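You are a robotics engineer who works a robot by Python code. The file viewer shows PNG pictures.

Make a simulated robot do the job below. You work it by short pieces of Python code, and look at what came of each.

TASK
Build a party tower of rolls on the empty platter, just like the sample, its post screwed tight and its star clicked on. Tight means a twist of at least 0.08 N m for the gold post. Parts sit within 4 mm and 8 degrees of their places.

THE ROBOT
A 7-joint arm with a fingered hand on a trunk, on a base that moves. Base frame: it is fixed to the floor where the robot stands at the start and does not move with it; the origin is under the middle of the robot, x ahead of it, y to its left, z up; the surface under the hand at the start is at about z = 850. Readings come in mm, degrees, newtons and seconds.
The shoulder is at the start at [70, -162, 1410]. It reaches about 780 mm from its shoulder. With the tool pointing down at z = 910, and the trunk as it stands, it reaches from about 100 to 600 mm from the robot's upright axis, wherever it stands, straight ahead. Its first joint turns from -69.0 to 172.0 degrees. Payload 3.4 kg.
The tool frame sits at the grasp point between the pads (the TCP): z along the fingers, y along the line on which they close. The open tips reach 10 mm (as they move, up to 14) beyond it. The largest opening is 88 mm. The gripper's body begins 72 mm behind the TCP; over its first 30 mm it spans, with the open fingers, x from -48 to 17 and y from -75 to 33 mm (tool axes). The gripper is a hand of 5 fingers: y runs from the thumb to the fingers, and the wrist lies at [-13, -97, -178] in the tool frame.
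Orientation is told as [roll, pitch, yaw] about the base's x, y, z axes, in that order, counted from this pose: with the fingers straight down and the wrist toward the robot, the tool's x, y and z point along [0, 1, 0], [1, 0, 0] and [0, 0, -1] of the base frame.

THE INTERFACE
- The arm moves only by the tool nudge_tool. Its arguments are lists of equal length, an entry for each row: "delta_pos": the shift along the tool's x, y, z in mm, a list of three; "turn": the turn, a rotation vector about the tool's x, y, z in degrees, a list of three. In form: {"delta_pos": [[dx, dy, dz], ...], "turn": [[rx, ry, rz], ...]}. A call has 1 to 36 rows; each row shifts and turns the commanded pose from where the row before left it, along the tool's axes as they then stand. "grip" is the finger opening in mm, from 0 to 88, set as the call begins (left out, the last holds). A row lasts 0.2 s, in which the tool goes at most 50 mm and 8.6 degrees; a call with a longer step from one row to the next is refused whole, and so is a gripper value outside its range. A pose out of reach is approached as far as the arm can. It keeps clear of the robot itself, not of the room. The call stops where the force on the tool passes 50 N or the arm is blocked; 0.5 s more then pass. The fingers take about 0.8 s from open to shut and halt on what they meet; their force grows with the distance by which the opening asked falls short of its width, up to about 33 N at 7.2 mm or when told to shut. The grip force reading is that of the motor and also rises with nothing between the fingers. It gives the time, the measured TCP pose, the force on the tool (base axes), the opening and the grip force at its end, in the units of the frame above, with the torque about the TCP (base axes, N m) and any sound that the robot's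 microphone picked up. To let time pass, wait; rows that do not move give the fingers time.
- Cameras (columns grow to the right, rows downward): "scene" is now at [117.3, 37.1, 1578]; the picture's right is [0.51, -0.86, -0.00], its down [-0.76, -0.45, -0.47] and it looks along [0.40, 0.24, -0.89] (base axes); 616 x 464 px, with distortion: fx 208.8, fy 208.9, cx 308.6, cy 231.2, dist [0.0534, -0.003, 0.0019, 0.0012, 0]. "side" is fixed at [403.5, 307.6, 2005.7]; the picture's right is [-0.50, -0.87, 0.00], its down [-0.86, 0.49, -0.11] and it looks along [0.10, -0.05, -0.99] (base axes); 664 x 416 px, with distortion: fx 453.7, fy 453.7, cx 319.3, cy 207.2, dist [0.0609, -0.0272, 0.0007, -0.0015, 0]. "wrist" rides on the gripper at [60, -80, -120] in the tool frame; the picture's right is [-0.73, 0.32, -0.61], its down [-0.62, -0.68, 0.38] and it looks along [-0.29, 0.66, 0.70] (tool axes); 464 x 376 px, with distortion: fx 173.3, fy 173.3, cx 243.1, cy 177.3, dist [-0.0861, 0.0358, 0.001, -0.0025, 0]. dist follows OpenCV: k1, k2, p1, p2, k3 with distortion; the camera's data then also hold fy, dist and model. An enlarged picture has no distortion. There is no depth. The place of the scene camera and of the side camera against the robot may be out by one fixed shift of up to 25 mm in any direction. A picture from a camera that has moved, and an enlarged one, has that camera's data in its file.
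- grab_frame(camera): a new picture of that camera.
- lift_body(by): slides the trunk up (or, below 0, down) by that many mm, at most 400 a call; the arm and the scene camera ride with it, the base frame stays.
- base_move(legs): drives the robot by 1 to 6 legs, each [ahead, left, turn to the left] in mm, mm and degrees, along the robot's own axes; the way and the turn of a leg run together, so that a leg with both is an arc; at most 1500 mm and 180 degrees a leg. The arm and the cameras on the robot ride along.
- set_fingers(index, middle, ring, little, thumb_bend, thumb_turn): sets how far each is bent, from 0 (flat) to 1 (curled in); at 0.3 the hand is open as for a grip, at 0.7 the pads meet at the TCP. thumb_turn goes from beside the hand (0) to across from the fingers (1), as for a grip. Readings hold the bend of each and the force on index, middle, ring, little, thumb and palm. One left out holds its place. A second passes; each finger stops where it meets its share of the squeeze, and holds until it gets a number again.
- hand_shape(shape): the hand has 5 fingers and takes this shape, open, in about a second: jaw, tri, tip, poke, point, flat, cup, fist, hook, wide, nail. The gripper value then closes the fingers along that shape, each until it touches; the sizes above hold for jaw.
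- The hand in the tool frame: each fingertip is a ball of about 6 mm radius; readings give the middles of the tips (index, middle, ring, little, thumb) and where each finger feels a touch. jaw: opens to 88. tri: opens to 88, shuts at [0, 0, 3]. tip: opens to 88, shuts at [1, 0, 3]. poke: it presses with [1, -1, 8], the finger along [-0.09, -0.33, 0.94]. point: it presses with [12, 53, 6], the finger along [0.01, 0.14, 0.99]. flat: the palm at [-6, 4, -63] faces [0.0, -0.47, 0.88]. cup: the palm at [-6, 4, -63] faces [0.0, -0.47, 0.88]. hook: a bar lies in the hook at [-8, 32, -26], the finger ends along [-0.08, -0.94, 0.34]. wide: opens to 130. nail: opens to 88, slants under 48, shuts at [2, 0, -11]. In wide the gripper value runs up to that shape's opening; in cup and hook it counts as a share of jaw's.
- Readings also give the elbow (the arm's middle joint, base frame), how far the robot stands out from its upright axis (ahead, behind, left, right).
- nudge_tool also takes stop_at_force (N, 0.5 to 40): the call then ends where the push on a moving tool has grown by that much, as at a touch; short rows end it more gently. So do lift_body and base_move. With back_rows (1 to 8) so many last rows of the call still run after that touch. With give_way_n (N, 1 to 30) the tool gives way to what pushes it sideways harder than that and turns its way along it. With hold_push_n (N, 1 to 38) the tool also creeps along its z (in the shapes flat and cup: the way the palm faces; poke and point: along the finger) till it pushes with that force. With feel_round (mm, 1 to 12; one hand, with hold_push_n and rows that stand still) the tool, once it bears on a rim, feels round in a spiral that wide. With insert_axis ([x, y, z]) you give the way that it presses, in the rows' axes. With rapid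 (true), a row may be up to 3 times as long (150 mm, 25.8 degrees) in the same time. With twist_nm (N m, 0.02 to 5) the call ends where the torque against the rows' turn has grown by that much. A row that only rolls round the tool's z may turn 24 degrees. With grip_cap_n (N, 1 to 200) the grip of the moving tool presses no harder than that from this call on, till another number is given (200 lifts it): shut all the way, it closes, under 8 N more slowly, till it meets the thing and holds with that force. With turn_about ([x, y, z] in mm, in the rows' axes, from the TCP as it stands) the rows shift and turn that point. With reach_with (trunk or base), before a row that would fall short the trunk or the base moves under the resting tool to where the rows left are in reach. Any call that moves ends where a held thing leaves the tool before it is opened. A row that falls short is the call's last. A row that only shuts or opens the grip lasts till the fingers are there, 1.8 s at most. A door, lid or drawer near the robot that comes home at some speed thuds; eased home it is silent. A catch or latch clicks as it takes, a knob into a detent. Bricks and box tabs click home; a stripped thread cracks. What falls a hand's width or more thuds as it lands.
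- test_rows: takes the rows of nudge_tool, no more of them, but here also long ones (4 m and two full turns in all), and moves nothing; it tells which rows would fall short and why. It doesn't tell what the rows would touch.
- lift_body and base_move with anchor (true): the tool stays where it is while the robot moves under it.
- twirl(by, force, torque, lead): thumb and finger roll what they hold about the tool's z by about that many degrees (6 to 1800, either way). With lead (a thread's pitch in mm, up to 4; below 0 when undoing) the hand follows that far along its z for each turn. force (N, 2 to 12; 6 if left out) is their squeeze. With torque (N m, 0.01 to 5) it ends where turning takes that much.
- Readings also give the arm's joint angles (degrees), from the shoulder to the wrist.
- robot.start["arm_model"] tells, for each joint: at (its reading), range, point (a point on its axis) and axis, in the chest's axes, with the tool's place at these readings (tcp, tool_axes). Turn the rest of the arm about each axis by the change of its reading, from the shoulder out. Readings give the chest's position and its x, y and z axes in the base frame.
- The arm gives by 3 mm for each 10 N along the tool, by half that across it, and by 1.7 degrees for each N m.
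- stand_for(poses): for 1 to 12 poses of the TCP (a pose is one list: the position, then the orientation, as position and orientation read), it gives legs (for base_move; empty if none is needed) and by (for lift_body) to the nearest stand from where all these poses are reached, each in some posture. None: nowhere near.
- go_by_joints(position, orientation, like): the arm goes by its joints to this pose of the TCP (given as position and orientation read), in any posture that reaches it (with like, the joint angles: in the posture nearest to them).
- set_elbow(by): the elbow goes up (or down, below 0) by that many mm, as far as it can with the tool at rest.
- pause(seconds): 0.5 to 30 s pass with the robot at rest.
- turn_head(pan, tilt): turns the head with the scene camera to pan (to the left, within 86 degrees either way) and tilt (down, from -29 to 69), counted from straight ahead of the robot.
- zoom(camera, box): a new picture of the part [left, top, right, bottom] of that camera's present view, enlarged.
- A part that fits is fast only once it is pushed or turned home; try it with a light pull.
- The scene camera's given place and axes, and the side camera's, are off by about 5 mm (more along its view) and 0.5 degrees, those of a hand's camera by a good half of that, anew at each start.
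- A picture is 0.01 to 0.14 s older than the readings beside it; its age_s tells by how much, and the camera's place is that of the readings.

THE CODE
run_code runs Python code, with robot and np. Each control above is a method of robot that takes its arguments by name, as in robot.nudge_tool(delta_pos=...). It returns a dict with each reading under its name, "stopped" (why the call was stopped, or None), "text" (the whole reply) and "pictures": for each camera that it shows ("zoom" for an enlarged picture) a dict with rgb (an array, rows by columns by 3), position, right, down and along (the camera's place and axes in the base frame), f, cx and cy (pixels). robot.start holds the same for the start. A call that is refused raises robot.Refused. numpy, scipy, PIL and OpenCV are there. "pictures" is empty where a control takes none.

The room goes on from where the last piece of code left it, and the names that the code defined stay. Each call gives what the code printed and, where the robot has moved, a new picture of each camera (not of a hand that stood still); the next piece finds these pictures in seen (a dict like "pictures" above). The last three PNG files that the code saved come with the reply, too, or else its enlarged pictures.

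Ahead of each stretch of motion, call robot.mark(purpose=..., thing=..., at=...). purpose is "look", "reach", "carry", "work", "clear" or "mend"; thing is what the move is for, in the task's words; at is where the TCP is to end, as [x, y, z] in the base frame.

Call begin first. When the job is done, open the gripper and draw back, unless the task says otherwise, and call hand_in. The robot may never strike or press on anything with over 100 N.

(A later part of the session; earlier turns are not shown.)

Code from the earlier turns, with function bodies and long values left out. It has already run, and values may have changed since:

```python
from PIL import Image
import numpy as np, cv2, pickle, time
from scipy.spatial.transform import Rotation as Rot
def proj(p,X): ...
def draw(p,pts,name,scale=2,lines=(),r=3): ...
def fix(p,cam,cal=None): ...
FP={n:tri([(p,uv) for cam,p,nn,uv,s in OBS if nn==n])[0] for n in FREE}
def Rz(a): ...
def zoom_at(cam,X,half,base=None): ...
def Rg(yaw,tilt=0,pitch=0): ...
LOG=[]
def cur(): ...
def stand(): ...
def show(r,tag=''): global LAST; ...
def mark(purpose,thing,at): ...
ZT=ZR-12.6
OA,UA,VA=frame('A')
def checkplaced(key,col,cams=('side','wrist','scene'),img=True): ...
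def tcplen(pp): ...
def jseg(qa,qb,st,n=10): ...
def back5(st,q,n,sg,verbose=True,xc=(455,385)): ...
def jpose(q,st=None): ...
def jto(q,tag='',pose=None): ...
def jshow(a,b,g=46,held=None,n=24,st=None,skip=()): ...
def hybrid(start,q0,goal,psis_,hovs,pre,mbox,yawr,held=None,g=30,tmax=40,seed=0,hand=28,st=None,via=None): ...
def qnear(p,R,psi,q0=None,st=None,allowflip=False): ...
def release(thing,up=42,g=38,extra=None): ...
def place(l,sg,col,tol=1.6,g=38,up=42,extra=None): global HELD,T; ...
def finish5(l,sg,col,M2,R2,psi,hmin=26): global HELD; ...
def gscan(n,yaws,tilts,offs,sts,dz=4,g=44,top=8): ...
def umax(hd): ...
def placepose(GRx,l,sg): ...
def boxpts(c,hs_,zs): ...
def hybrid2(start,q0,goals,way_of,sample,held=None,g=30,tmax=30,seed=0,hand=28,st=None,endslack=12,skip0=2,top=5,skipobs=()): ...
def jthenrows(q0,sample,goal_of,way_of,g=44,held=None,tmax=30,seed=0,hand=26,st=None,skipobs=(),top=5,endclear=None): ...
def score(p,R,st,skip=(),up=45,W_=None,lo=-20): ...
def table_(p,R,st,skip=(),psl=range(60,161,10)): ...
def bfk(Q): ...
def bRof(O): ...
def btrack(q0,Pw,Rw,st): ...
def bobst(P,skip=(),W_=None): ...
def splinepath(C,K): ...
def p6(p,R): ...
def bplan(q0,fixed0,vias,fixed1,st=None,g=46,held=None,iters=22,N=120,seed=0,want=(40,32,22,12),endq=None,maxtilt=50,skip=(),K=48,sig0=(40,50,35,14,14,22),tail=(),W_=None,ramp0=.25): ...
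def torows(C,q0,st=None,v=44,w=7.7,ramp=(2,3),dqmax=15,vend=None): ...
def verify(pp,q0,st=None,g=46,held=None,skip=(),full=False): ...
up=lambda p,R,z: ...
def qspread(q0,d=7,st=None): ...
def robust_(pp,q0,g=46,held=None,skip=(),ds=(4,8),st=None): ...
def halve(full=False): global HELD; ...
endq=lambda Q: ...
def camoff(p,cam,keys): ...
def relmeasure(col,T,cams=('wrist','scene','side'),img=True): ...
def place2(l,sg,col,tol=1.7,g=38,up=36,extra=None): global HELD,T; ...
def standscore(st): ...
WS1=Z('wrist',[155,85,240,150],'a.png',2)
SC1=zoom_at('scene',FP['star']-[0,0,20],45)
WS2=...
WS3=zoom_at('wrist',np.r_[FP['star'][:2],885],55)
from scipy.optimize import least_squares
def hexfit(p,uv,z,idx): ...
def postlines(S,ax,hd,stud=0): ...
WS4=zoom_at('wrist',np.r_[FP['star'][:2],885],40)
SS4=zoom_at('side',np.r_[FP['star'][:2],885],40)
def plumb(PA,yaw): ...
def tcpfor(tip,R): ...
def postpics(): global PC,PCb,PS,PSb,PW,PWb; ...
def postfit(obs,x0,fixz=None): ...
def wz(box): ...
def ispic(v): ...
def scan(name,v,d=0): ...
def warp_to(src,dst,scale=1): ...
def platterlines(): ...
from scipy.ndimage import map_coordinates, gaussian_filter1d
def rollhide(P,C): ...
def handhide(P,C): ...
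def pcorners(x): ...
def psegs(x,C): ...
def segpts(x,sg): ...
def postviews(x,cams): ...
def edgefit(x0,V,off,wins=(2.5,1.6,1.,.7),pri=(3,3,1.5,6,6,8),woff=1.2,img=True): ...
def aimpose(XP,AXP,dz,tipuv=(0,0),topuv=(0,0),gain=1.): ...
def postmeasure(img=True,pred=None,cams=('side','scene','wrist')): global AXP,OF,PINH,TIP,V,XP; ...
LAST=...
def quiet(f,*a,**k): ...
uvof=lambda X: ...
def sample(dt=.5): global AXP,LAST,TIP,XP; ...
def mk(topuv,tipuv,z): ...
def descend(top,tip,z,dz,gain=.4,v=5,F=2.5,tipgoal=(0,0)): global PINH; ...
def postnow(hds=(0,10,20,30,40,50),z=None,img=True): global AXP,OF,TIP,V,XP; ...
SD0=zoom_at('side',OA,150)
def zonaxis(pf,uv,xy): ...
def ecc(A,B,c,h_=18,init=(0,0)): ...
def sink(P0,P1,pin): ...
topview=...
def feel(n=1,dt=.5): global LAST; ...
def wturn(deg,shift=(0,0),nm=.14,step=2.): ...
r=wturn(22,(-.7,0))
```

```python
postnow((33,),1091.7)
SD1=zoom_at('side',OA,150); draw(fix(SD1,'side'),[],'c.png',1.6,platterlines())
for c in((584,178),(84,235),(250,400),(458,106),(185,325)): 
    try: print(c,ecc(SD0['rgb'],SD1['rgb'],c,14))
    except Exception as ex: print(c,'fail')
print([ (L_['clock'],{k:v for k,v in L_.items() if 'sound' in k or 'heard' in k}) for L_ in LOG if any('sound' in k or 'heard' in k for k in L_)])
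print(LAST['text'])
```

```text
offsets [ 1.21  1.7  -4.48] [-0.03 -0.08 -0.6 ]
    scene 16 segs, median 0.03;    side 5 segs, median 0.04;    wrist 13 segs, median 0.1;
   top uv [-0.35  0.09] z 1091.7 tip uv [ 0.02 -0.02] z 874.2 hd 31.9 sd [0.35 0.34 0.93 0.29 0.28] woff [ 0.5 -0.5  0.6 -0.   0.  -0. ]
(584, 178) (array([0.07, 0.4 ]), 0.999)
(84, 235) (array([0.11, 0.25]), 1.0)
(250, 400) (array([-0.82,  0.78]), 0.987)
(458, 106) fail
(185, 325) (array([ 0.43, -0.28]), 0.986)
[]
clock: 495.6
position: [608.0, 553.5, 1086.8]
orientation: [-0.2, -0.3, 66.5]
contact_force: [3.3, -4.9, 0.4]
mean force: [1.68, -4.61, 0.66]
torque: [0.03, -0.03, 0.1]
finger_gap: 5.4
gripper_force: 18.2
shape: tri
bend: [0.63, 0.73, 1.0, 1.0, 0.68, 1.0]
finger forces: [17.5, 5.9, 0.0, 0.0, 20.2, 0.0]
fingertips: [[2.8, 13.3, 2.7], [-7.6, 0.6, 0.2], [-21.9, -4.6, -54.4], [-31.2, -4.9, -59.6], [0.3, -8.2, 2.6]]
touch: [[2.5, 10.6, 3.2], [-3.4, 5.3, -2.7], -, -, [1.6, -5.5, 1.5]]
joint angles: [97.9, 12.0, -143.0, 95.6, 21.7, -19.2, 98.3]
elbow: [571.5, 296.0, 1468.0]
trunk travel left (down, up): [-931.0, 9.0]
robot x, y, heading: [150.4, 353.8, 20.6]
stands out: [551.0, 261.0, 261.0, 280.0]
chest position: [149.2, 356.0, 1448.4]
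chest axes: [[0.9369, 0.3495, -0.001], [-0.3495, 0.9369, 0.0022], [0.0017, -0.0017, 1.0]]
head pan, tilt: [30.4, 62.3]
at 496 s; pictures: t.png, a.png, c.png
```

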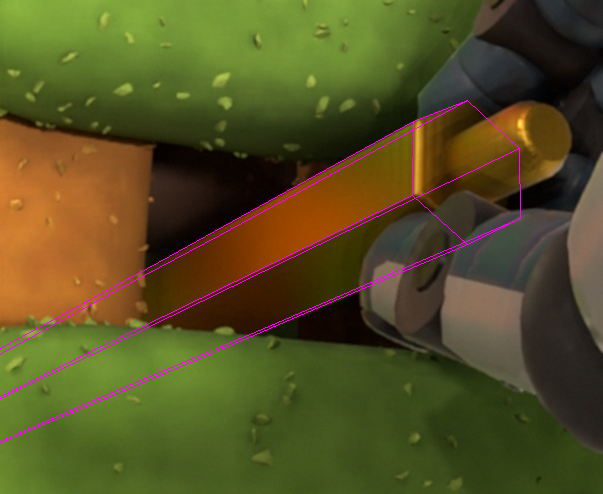

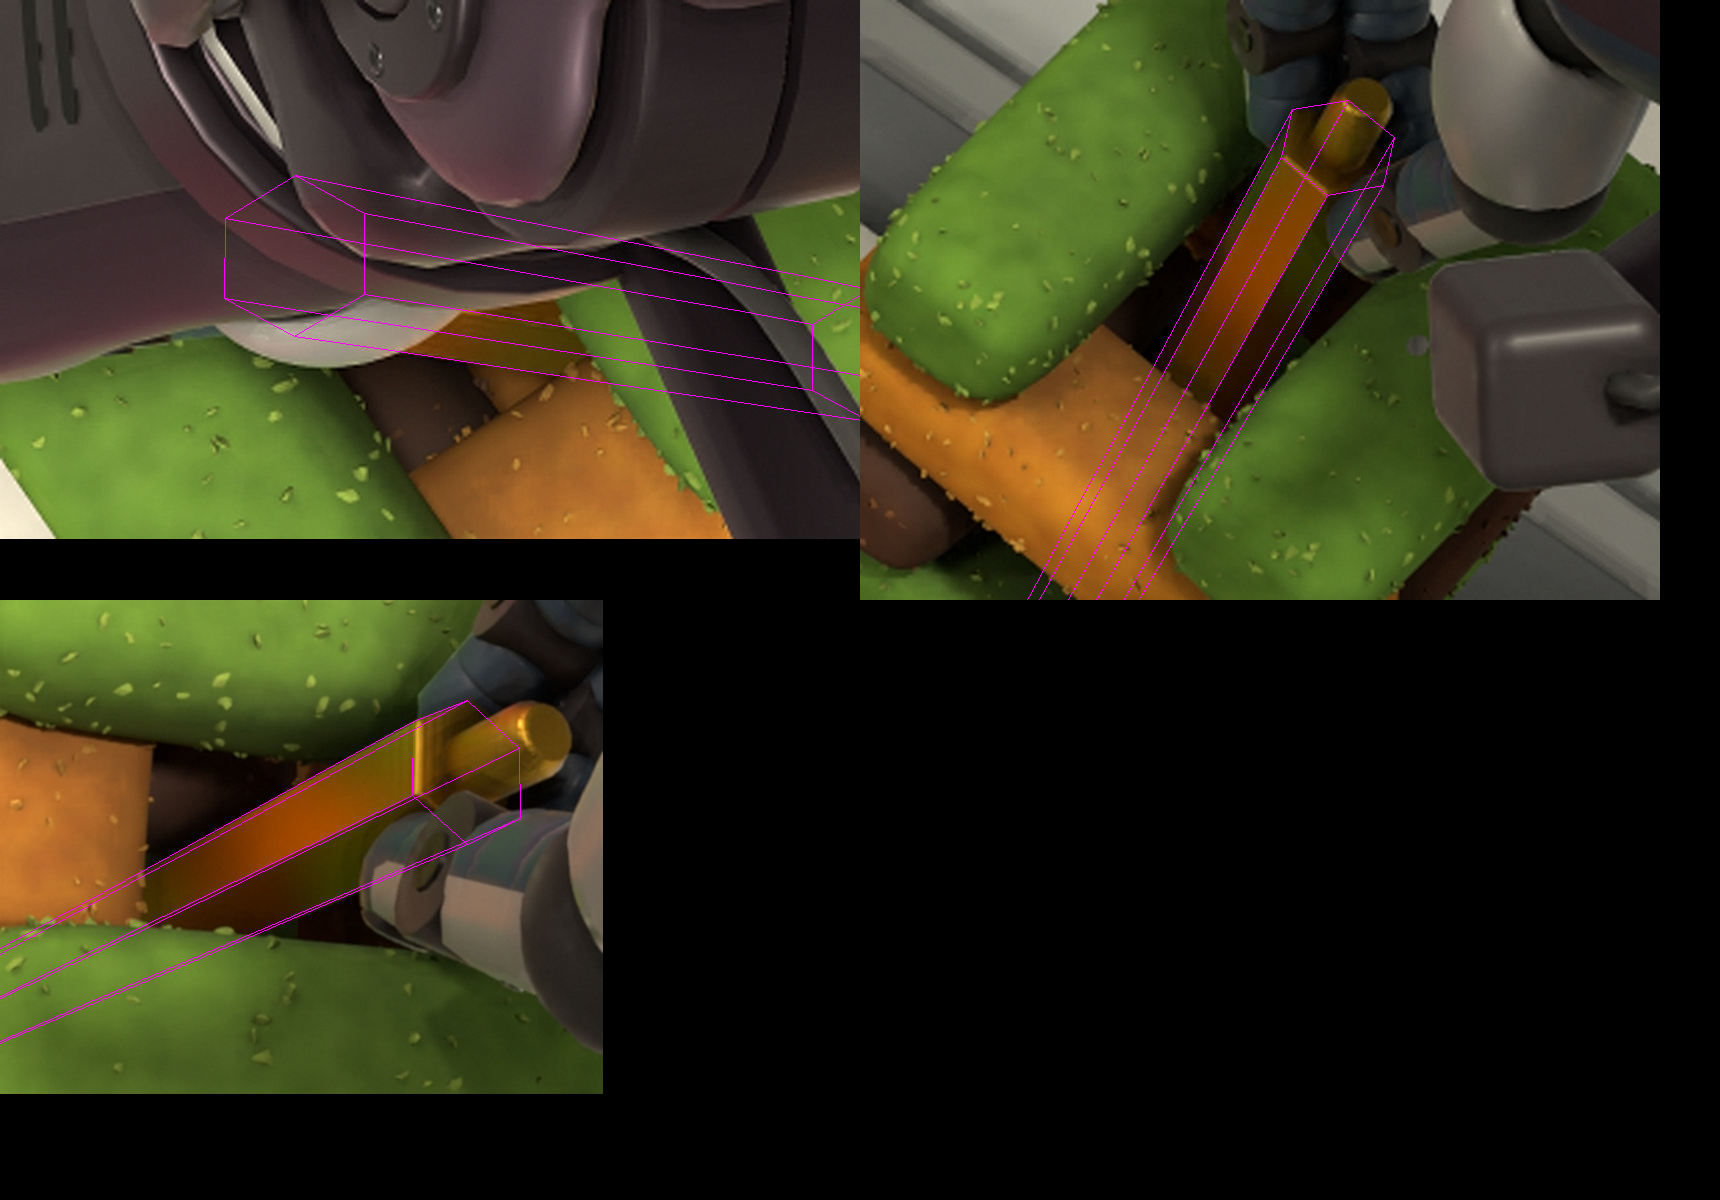

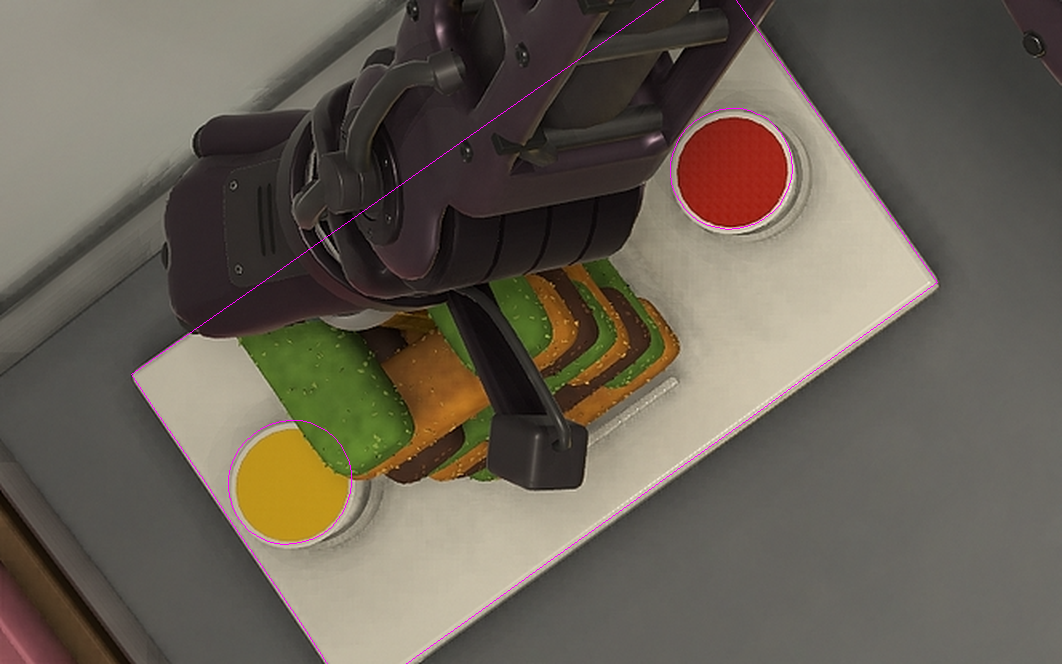

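```python
feel(2)
mark('clear','gold post',cur()[0])
r=show(robot.nudge_tool(delta_pos=[[0,0,0]],turn=[[0,0,0]],grip=30),'release'); print(r['torque'],r['fingertips'])
postnow((33,),1091.7)
for k in('s8+','s8-'): checkplaced(k,'g',img=False)
```

```text
yaw 66.1 F [ 7.08 -6.75  0.34] tool [-9.22 -3.3  -0.26] Tz [-0.05, -0.05] ff [13.3, 0.0, 0.0, 0.1, 15.2, 0.0] tips [[3.5, 11.7, 2.1], [-7.3, -3.0, -1.3], [3.2, -7.7, 2.2]] touch [[6.0, 10.6, 3.5], None, [3.7, -4.4, 2.5]]
release t 499.5 p [613.5, 551.1, 1086.8] o [-0.4, -0.1, 65.9] F [0.8, 0.7, -0.2] gap 29.3 gf 0.1 ff [0.0, 0.0, 0.0, 0.0, 0.1, 0.0] | q [97.8, 12.2, -143.2, 95.3, 21.8, -19.4, 98.3] psi 141.0 stand [ 149.6  358.1   20.5 1448.9]  
   extra {'mean force': [0.2, -0.52, 0.45], "joints allow a turn about the tool's z of": [130.0, -100.0]}
[-0.01, -0.02, 0.01] [[6.8, 21.6, 4.2], [-7.3, 20.8, 2.5], [-20.7, -5.6, -48.3], [-30.6, -5.0, -52.6], [0.0, -21.1, 1.8]]
   offsets [ 0.25  1.63 -3.76] [-0.15 -0.01 -0.55]
    scene 19 segs, median 0.02;    side 7 segs, median 0.04;    wrist 14 segs, median 0.09;
   top uv [-0.44 -0.2 ] z 1092.01 tip uv [0.   0.04] z 874.5 hd 32.0 sd [0.34 0.34 0.82 0.29 0.28] woff [-0.1 -0.3  0.5 -0.   0.  -0. ]
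  placed s8+ side [ 1.42 -1.29 -0.01 -0.39] 0.87 131
  placed s8+ wrist [ 0.19 -0.72 -0.1  -0.17] 0.87 155
  placed s8+ scene [ 0.85 -1.43 -0.01 -0.18] 0.81 147
  placed s8- side [ 0.72  1.26  0.   -1.55] 0.58 95
  placed s8- wrist [-0.57  1.94  0.03 -0.77] 0.83 170
  placed s8- scene [ 0.06  0.89  0.   -1.69] 0.76 134
at 499 s; pictures: scene, wrist, side, t.png, a.png
```

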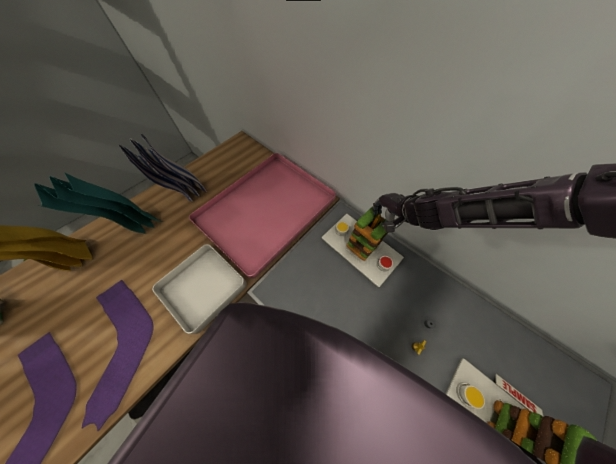

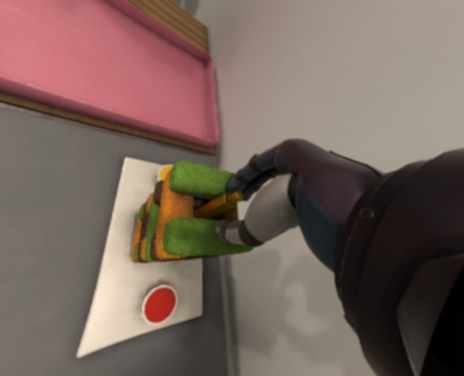

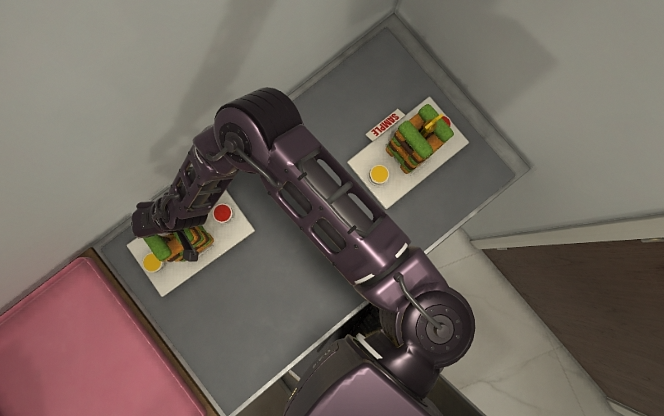

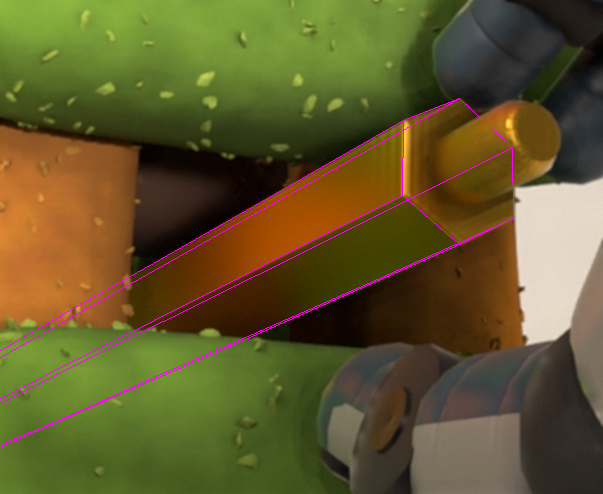

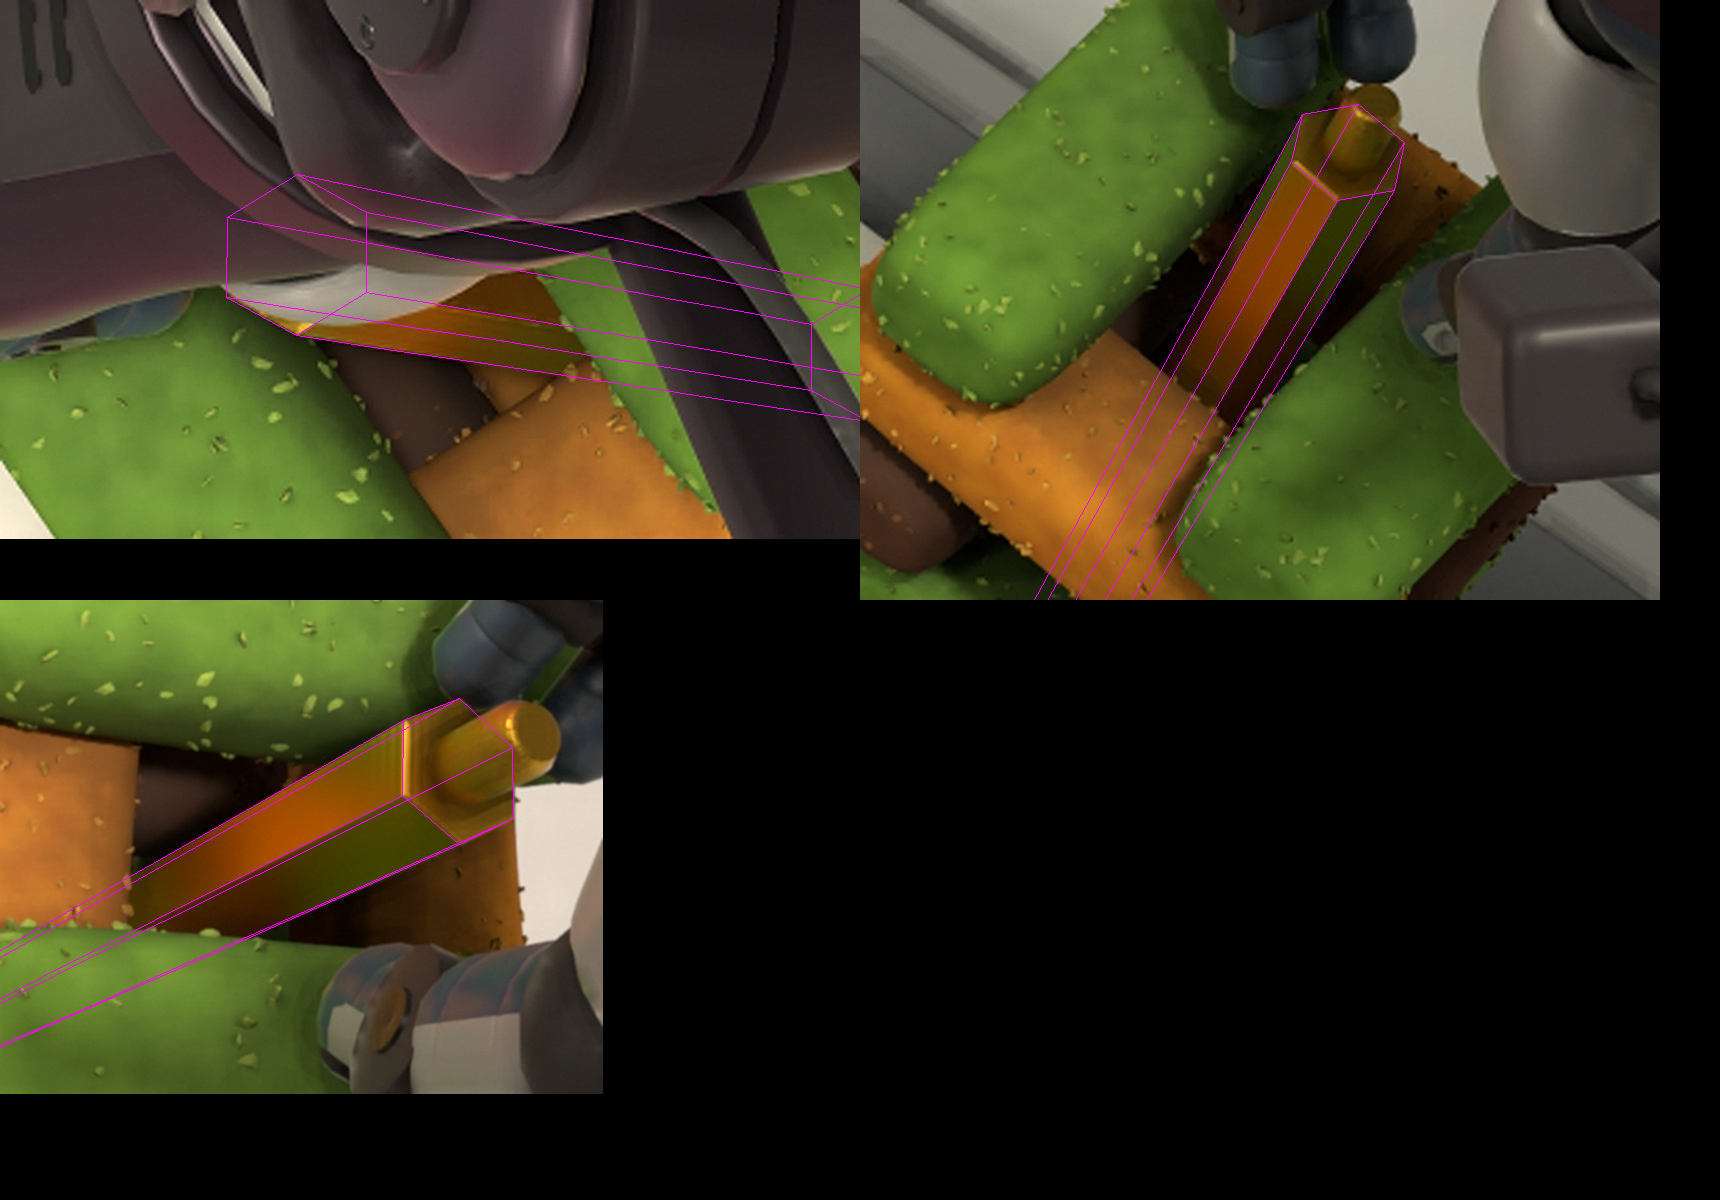

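```python
ims=[]
for nm_ in('WS1','WS2','WS3','WS4','SS1','SS4','SC1','SC3'):
    p=globals()[nm_]; print(nm_,np.round(p['position']),round(p['f']),p['rgb'].shape)
    im=Image.fromarray(np.clip(p['rgb']*1.25,0,255).astype('uint8')); cv=Image.new('RGB',(664,464)); cv.paste(im,(0,0)); ims.append(np.array(cv))
Image.fromarray(np.vstack([np.hstack(ims[:2]),np.hstack(ims[2:4])])).save('a.png'); Image.fromarray(np.vstack([np.hstack(ims[4:6]),np.hstack(ims[6:8])])).save('b.png')
print(FP)
```

```text
WS1 [418. 104. 986.] 913 (380, 464, 3)
WS2 [426. 108. 939.] 803 (380, 464, 3)
WS3 [ 327.  162. 1038.] 579 (380, 464, 3)
WS4 [ 536.  143. 1233.] 1722 (380, 464, 3)
SS1 [ 404.  308. 2006.] 6732 (415, 664, 3)
SS4 [ 404.  308. 2006.] 6732 (415, 664, 3)
SC1 [ 244.  432. 1614.] 3439 (462, 616, 3)
SC3 [ 243.  432. 1615.] 2856 (462, 616, 3)
{'red': array([454.63, 531.5 , 892.64]), 'yel': array([734.85, 258.28, 892.68]), 'sign': array([619.99,  37.74, 863.61]), 'star': array([496.79, 218.1 , 913.75]), 'sR': array([ 526.94,  -55.4 , 1131.57]), 'sL': array([ 518.88,  -11.05, 1132.39]), 'sT': array([ 522.07,  -32.52, 1150.44]), 'signR': array([637.26, -70.96, 863.92]), 'signN': array([609.65, -75.43, 875.87]), 'R_o1': array([ 787.15, -100.48,  871.78]), 'R_o3': array([729.69, 122.78, 871.77]), 'R_o4': array([661.97, 359.09, 871.79]), 'R_o5': array([562.48, 276.96, 871.76]), 'R_o6': array([419.44, 595.02, 871.79]), 'R_g1': array([556.93, 161.03, 871.73]), 'R_g2': array([368.51,  76.62, 871.77]), 'R_g3': array([368.97, -66.87, 871.76]), 'R_g5': array([476.4 , 440.8 , 871.74]), 'R_g6': array([280.56, 604.68, 871.78]), 'R_b1': array([720.04,  39.71, 871.77]), 'R_b3': array([574.4 , 348.35, 871.77]), 'R_b4': array([313.45, 536.11, 871.77])}
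at 499 s; pictures: a.png, b.png
```

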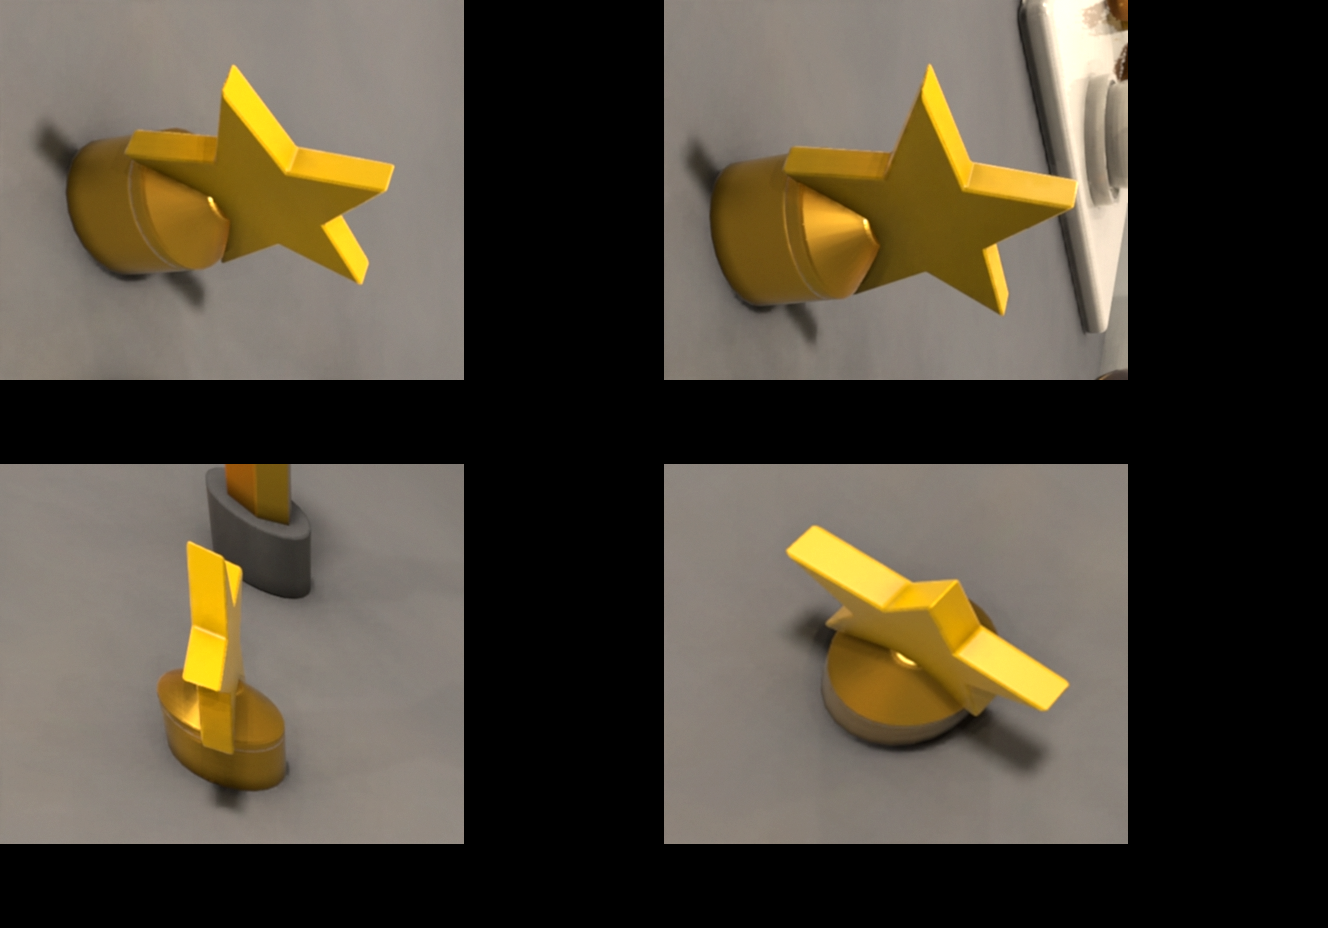

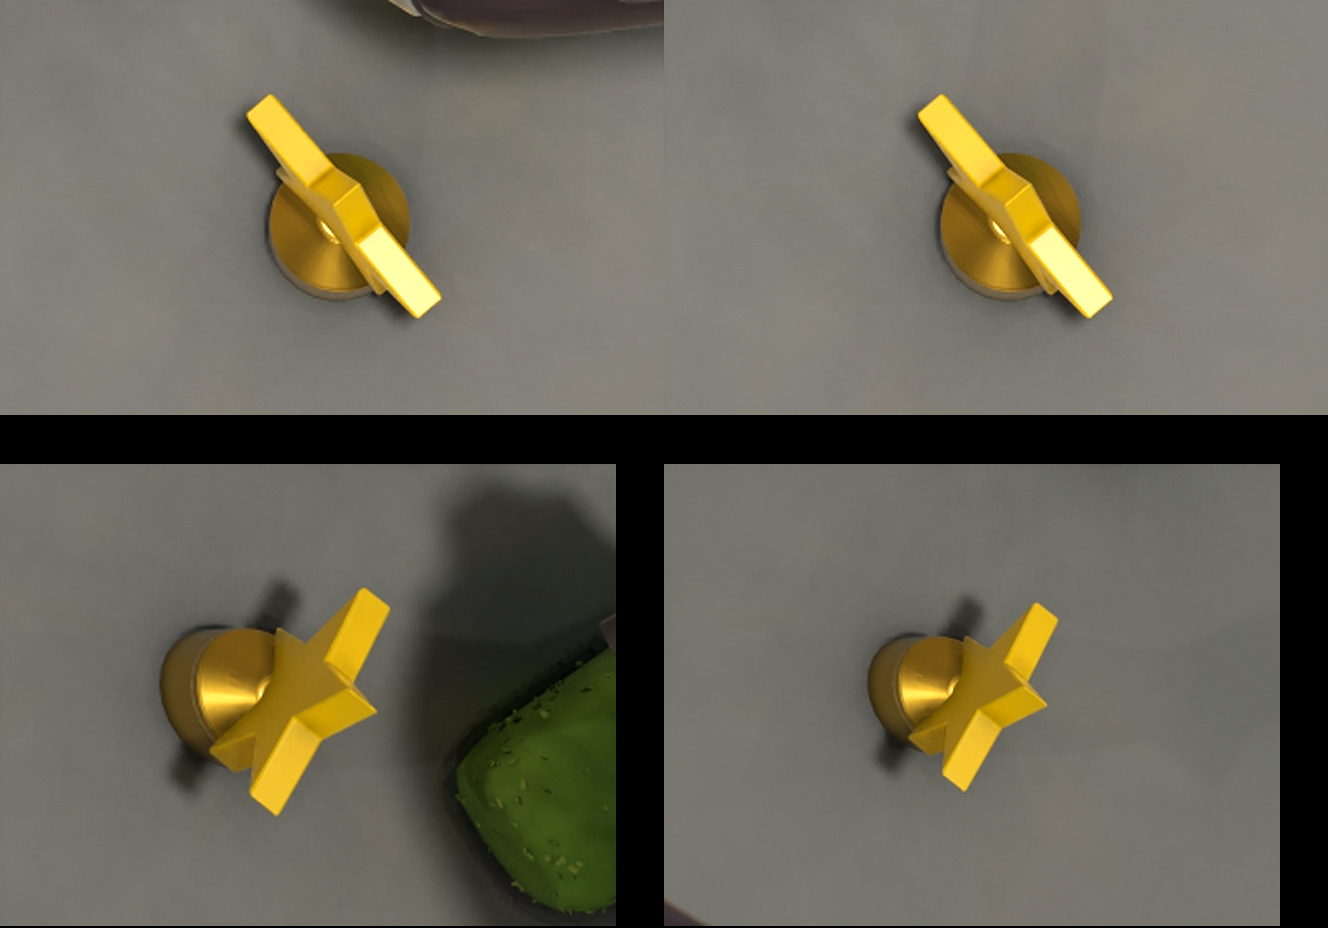

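```python
from matplotlib.path import Path as MPath if False else None
```

```text
Traceback (most recent call last):
  File "code268", line 1
    from matplotlib.path import Path as MPath if False else None
                                              ^^
SyntaxError: invalid syntax
at 499 s; pictures: none, as the robot has not moved
```

```python
SG=np.array([11.5,16.,25.,34.,23.5,10.,5.])  # Rcap,Hcap,Hneck,Hstar,Ro,Ri,thick
def starpoly(g):
    a=np.radians(90+36*np.arange(10)); r=np.where(np.arange(10)%2==0,g[4],g[5]); return np.c_[r*np.cos(a),g[3]+r*np.sin(a)]
def starinside(P,g,m=.35):
    rr=np.hypot(P[...,0],P[...,1]); z=P[...,2]; rad=np.where(z<g[1],g[0],g[0]+(3.5-g[0])*(z-g[1])/(g[2]-g[1]))
    ins=(z>m)&(z<g[2])&(rr<rad-m)
    ang=np.abs((np.degrees(np.arctan2(z-g[3],P[...,0]))-90+36)%72-36); r2=np.hypot(P[...,0],z-g[3]); q=np.stack([r2*np.cos(np.radians(ang)),r2*np.sin(np.radians(ang))],-1)
    A=np.array([g[4],0]); B=g[5]*np.array([np.cos(np.radians(36)),np.sin(np.radians(36))]); n=np.array([B[1]-A[1],A[0]-B[0]]); n/=np.linalg.norm(n)
    return ins|(((q-A)@n<-m)&(np.abs(P[...,1])<g[6]/2-m))
def starsegs(g,az):
    """list of (n,3) short segments in the star frame; az: azimuth of the camera"""
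    V2=starpoly(g); out=[]; ts=np.linspace(.15,.85,5)[:,None]
    for s_ in(1,-1):
        W=np.c_[V2[:,0],np.full(10,s_*g[6]/2),V2[:,1]]
        for k in range(10): out.append(W[k]+(W[(k+1)%10]-W[k])*ts)
    for k in range(0,10,2): out.append(np.array([V2[k,0],-g[6]/2,V2[k,1]])+np.array([0,g[6],0])*(ts*.7+.15))
    for z in(0,g[1]):
        for a0 in range(0,360,24): a=az+np.radians(a0+np.linspace(-9,9,5)); out.append(np.c_[g[0]*np.cos(a),g[0]*np.sin(a),np.full(5,z)])
    for s_ in(1,-1):
        for z0 in(1,g[1]/2): a=az+s_*np.radians(85); out.append(np.c_[np.full(5,g[0]*np.cos(a)),np.full(5,g[0]*np.sin(a)),np.linspace(z0,z0+g[1]/2-1,5)])
    return np.array(out)
def starfit(views,t0,R0,g0,sig,gsig=None,osig=None,wins=(2.5,1.5,1.,.6),hide=None,img='a.png',gmin=1.5):
    """views: list of (cam,fixed pic,offset); sig: 6 priors (shift world, rotvec world deg); osig per view"""
    nv=len(views); x=np.zeros(13+3*nv); S_=np.r_[sig,gsig if gsig is not None else [1e-4]*7,np.repeat(osig if osig is not None else [.2]*nv,3)]
    def pose(x): return t0+x[:3],Rot.from_rotvec(x[3:6],degrees=True).as_matrix()@R0,g0+x[6:13]
    for win in wins:
        t,R,g=pose(x); M=[]; AZ=[]
        for iv,(cam,p,o) in enumerate(views):
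            o=o+x[13+3*iv:16+3*iv]; C=np.array(p['position'])-o; Cl=R.T@(C-t); az=np.arctan2(Cl[1],Cl[0]); AZ.append(az); Sg=starsegs(g,az); im=p['rgb'].astype(float)**.7; hh,ww=im.shape[:2]
            d=Cl-Sg; d/=np.linalg.norm(d,axis=2,keepdims=True); hid=starinside(Sg[:,:,None]+d[:,:,None]*np.arange(.4,50,.5)[:,None],g).any(2); Wp=Sg@R.T+t
            if hide: hid|=hide(Wp.reshape(-1,3),C).reshape(hid.shape)
            for k in np.where(~hid.any(1))[0]:
                P=Wp[k]+o; uv=proj(p,P)
                if uv.min()<6 or uv[:,0].max()>ww-6 or uv[:,1].max()>hh-6 or np.linalg.norm(uv[-1]-uv[0])<5: continue
                tt=uv[-1]-uv[0]; tt/=np.linalg.norm(tt); n=np.array([-tt[1],tt[0]]); c=P.mean(0); n3=np.cross(P[-1]-P[0],c-p['position']); n3/=np.linalg.norm(n3); sc=abs((proj(p,c+n3)[0]-proj(p,c)[0])@n)
                ds=np.arange(-win-.8,win+.81,.08); uu=np.vstack([np.linspace(uv[i],uv[i+1],4) for i in range(4)]); G_=uu[:,None]+n*ds[None,:,None]*sc
                pr=np.stack([np.median(map_coordinates(im[...,ch],[G_[...,1],G_[...,0]],order=1,mode='nearest'),0) for ch in range(3)],1)
                gr=np.linalg.norm(gaussian_filter1d(pr,2.5,axis=0,order=1),axis=1)/.08; gw=gr*np.exp(-.5*(ds/win/.8)**2); j=int(gw[8:-8].argmax())+8
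                while 2<j<len(ds)-3 and max(gr[j-1],gr[j+1])>gr[j]: j+=1 if gr[j+1]>gr[j-1] else -1
                if gr[j]<gmin or abs(ds[j])>win: continue
                M.append((iv,k,n[0],n[1],uv.mean(0)@n+ds[j]*sc,sc,min(gr[j]/6,1)))
        M=np.array(M)
        def fun(x,det=False):
            t,R,g=pose(x); r=np.zeros(len(M))
            for iv,(cam,p,o) in enumerate(views):
                m=M[:,0]==iv
                if not m.any(): continue
                P=starsegs(g,AZ[iv])[M[m,1].astype(int)]@R.T+t+o+x[13+3*iv:16+3*iv]; uv=proj(p,P.reshape(-1,3)).reshape(-1,5,2).mean(1); r[m]=((uv*M[m,2:4]).sum(1)-M[m,4])/M[m,5]
            if det: return r
            s_=win/4; rr=r/s_; return np.r_[M[:,6]*np.sign(rr)*np.sqrt(np.log1p(rr*rr))*s_/.2,x/S_]
        s_=least_squares(fun,x,x_scale=S_); x=s_.x
    r=fun(x,True); t,R,g=pose(x); sd=np.sqrt(np.diag(np.linalg.inv(s_.jac.T@s_.jac)))
    print('   ',[(v[0],int((M[:,0]==i).sum()),round(float(np.median(np.abs(r[M[:,0]==i]))),2) if (M[:,0]==i).any() else None,np.round(x[13+3*i:16+3*i],1).tolist()) for i,v in enumerate(views)],'sd',np.round(sd[:6],2))
    if img:
        ims=[]
        for iv,(cam,p,o) in enumerate(views):
            o=o+x[13+3*iv:16+3*iv]; Cl=R.T@(np.array(p['position'])-o-t); Sg=starsegs(g,AZ[iv]); d=Cl-Sg; d/=np.linalg.norm(d,axis=2,keepdims=True); hid=starinside(Sg[:,:,None]+d[:,:,None]*np.arange(.4,50,.5)[:,None],g).any(2).any(1)
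            q_=dict(p); q_['rgb']=np.clip(p['rgb']*1.25,0,255).astype('uint8'); sc_=620/p['rgb'].shape[1]; draw(q_,[],'/tmp/t_.png',sc_,list(Sg[~hid]@R.T+t+o)); cv=Image.new('RGB',(620,510)); cv.paste(Image.open('/tmp/t_.png')); ims.append(np.array(cv))
        nc=min(3,len(ims))
        while len(ims)%nc: ims.append(np.zeros_like(ims[0]))
        Image.fromarray(np.vstack([np.hstack(ims[i:i+nc]) for i in range(0,len(ims),nc)])).save(img)
    return t,R,g
SV=[('wrist',fix(WS1,'wrist'),np.zeros(3)),('wrist',fix(WS2,'wrist'),np.zeros(3)),('wrist',fix(WS3,'wrist'),np.zeros(3)),('wrist',fix(WS4,'wrist'),np.zeros(3)),('side',fix(SS4,'side'),np.zeros(3)),('scene',fix(SC1,'scene'),np.zeros(3))]
ST0,SR0,SG=starfit(SV,np.r_[496.8,218.1,ZT],Rz(10),SG,(2,2,.1,.01,.01,6),[1.5,3,1e-3,3,2,2,1.5],[2,2,2,2,.1,.6],wins=(4,4,3,2.5,1.5,1,.6))
print(ST0,np.degrees(np.arctan2(SR0[1,0],SR0[0,0])),SG)
```

```text
[('wrist', 31, 0.07, [0.2, 0.4, 0.1]), ('wrist', 32, 0.08, [-0.2, 0.8, 0.8]), ('wrist', 36, 0.05, [0.4, 0.1, 1.3]), ('wrist', 31, 0.05, [1.3, 2.5, 0.8]), ('side', 29, 0.08, [-0.0, -0.0, -0.0]), ('scene', 32, 0.09, [0.3, -0.2, 0.1])] sd [0.13 0.11 0.1  0.01 0.01 0.19]
[495.13 216.74 859.18] 9.637322293230962 [11.92 16.71 25.   34.03 23.68  9.95  5.77]
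at 499 s; pictures: t_.png, a.png
```

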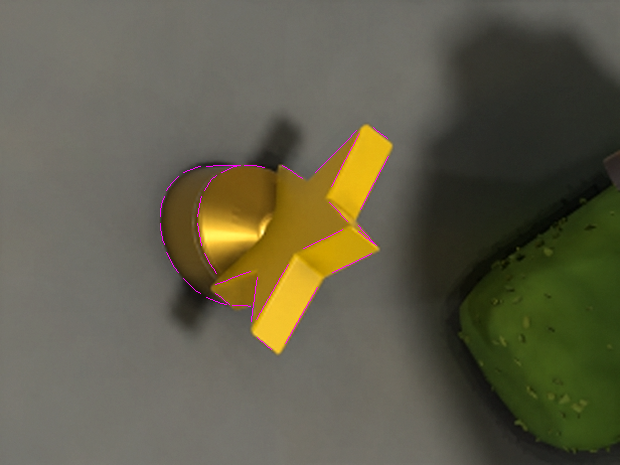

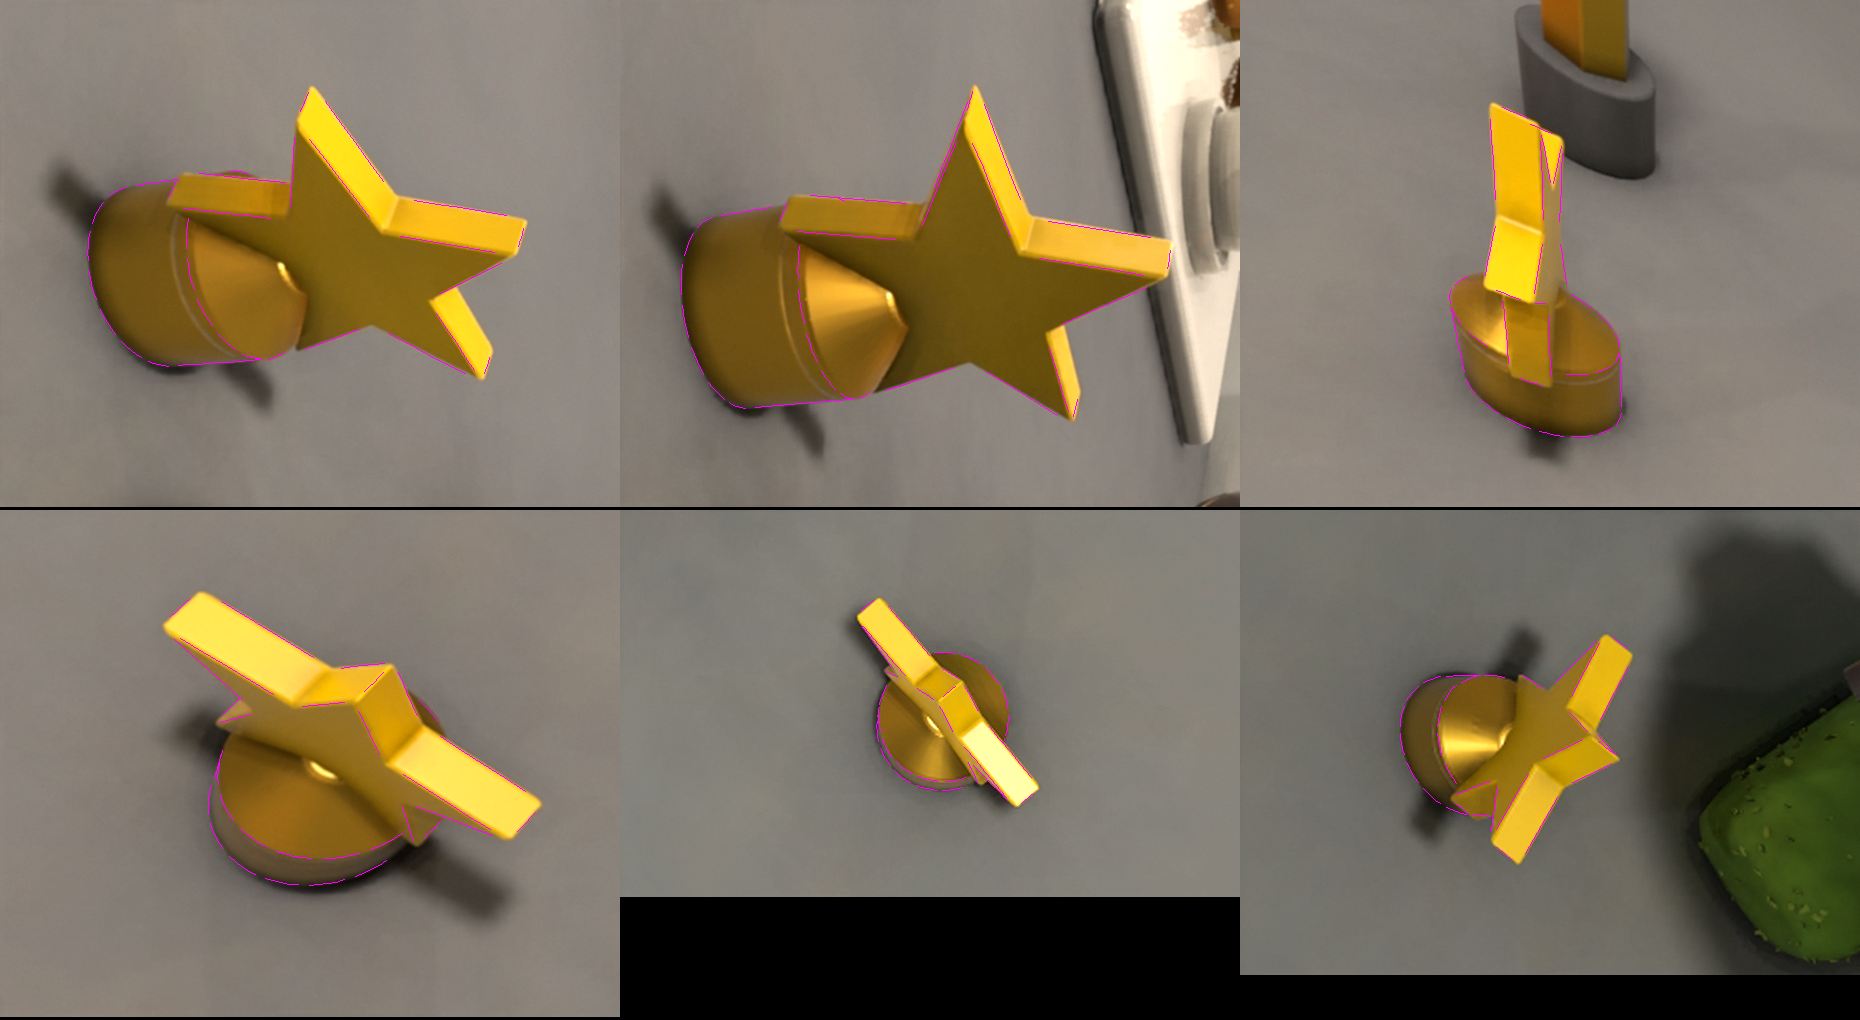

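```python
st=stand(); FP['star']=np.r_[ST0[:2],916.9]; SHD=9.64; GH=37.
def stargrasp(tilt,pitch=0):
    R=Rg(SHD+90,tilt,pitch); return ST0+[0,0,GH]-R@[0,0,3.],R
def starplace(tilt,dz=0,pitch=0):
    R=Rg(6.11,tilt,pitch); return np.r_[OA[:2],1091.7+GH+dz]-R@[0,0,3.],R
for tilt in(0,15,30):
    print('TILT',tilt,'pick'); table_(*stargrasp(tilt),st,('star',),range(70,146,15))
    print('  place hover'); table_(*starplace(tilt,28),st,('post',),range(85,146,15))
```

```text
TILT 0 pick
    70 [-11.  46. -22.  84.  88. -53. -93.] jm 28 cl 60 sample self 95 [ 333.   25. 1227.]
    85 [ -3.  54. -40.  84.  99. -42. -94.] jm 39 cl 58 sample self 106 [ 365.   11. 1254.]
    100 [ 10.  60. -63.  84. 113. -32. -98.] jm 49 cl 54 sstar self 117 [ 401.    9. 1279.]
    115 [  29.   62.  -91.   84.  135.  -23. -112.] jm 29 cl 55 sstar self 125 [ 437.   17. 1301.]
    130 [  47.   60. -119.   84.  172.  -18. -140.] jm -8 cl 62 sample self 123 [ 472.   36. 1319.]
    145 [  60.   54. -142.   84. -146.  -20. -172.] jm 0 cl 62 sample self 118 [ 503.   64. 1332.]
  place hover
    85 [ 69.  17. -87. 103.  33. -97.  97.] jm -16 cl 180 wallB self 59 [ 559.  274. 1343.]
    100 [  81.   16. -101.  103.   42.  -89.  107.] jm -8 cl 167 wallB self 58 [ 571.  283. 1394.]
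    115 [  91.   13. -114.  103.   49.  -80.  116.] jm 1 cl 162 wallB self 54 [ 573.  300. 1444.]
    130 [ 101.    7. -126.  103.   56.  -70.  124.] jm 11 cl 167 wallB self 45 [ 564.  325. 1490.]
    145 [ 109.    0. -137.  103.   61.  -59.  131.] jm 10 cl 182 wallB self 33 [ 544.  355. 1528.]
TILT 15 pick
    70 [  2.  46. -31.  72.  93. -65. -88.] jm 16 cl 60 sample self 103 [ 375.   47. 1223.]
    85 [ 10.  52. -50.  72. 105. -56. -89.] jm 25 cl 57 sstar self 113 [ 402.   37. 1247.]
    100 [ 22.  56. -72.  72. 120. -47. -94.] jm 34 cl 57 sstar self 118 [ 432.   37. 1270.]
    115 [  37.   56.  -97.   72.  138.  -40. -103.] jm 26 cl 61 sample self 119 [ 461.   46. 1291.]
    130 [  50.   54. -121.   72.  160.  -35. -116.] jm 4 cl 65 sample self 116 [ 489.   64. 1308.]
    145 [  60.   49. -141.   72. -175.  -34. -133.] jm -11 cl 65 sample self 111 [ 514.   89. 1321.]
  place hover
    85 [ 67.  25. -88. 110.  29. -84. 106.] jm -3 cl 187 wallB self 73 [ 560.  228. 1338.]
    100 [  80.   24. -103.  110.   35.  -77.  117.] jm 4 cl 170 wallB self 72 [ 575.  238. 1391.]
    115 [  91.   20. -117.  110.   39.  -69.  129.] jm 12 cl 163 wallB self 67 [ 579.  259. 1443.]
    130 [ 101.   14. -130.  110.   41.  -60.  140.] jm 17 cl 165 wallB self 57 [ 573.  288. 1491.]
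    145 [ 109.    6. -141.  110.   42.  -52.  152.] jm 6 cl 176 wallB self 44 [ 556.  323. 1530.]
TILT 30 pick
    70 [ 16.  41. -41.  53.  98. -78. -87.] jm 3 cl 68 sample self 100 [ 418.   89. 1217.]
    85 [ 22.  45. -59.  53. 111. -71. -89.] jm 10 cl 67 sample self 104 [ 437.   82. 1235.]
    100 [ 30.  47. -79.  53. 126. -65. -93.] jm 16 cl 70 sample self 107 [ 457.   83. 1252.]
    115 [ 39.  47. -99.  53. 142. -60. -99.] jm 21 cl 72 sample self 107 [ 477.   90. 1267.]
    130 [  48.   45. -119.   53.  159.  -56. -106.] jm 5 cl 75 sample self 105 [ 496.  103. 1280.]
    145 [  54.   41. -137.   53.  177.  -55. -114.] jm -13 cl 79 sample self 101 [ 512.  122. 1289.]
  place hover
    85 [ 64.  33. -88. 115.  22. -69. 116.] jm 12 cl 191 wallB self 86 [ 552.  185. 1328.]
    100 [  77.   32. -105.  115.   23.  -64.  129.] jm 17 cl 181 wallB self 84 [ 571.  198. 1382.]
    115 [  90.   27. -120.  115.   23.  -59.  143.] jm 22 cl 168 wallB self 78 [ 580.  222. 1433.]
    130 [ 100.   20. -134.  115.   21.  -54.  158.] jm 13 cl 165 wallB self 68 [ 578.  255. 1480.]
    145 [ 108.   11. -146.  115.   17.  -49.  175.] jm -3 cl 170 wallB self 54 [ 566.  296. 1519.]
at 499 s; pictures: none, as the robot has not moved
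```

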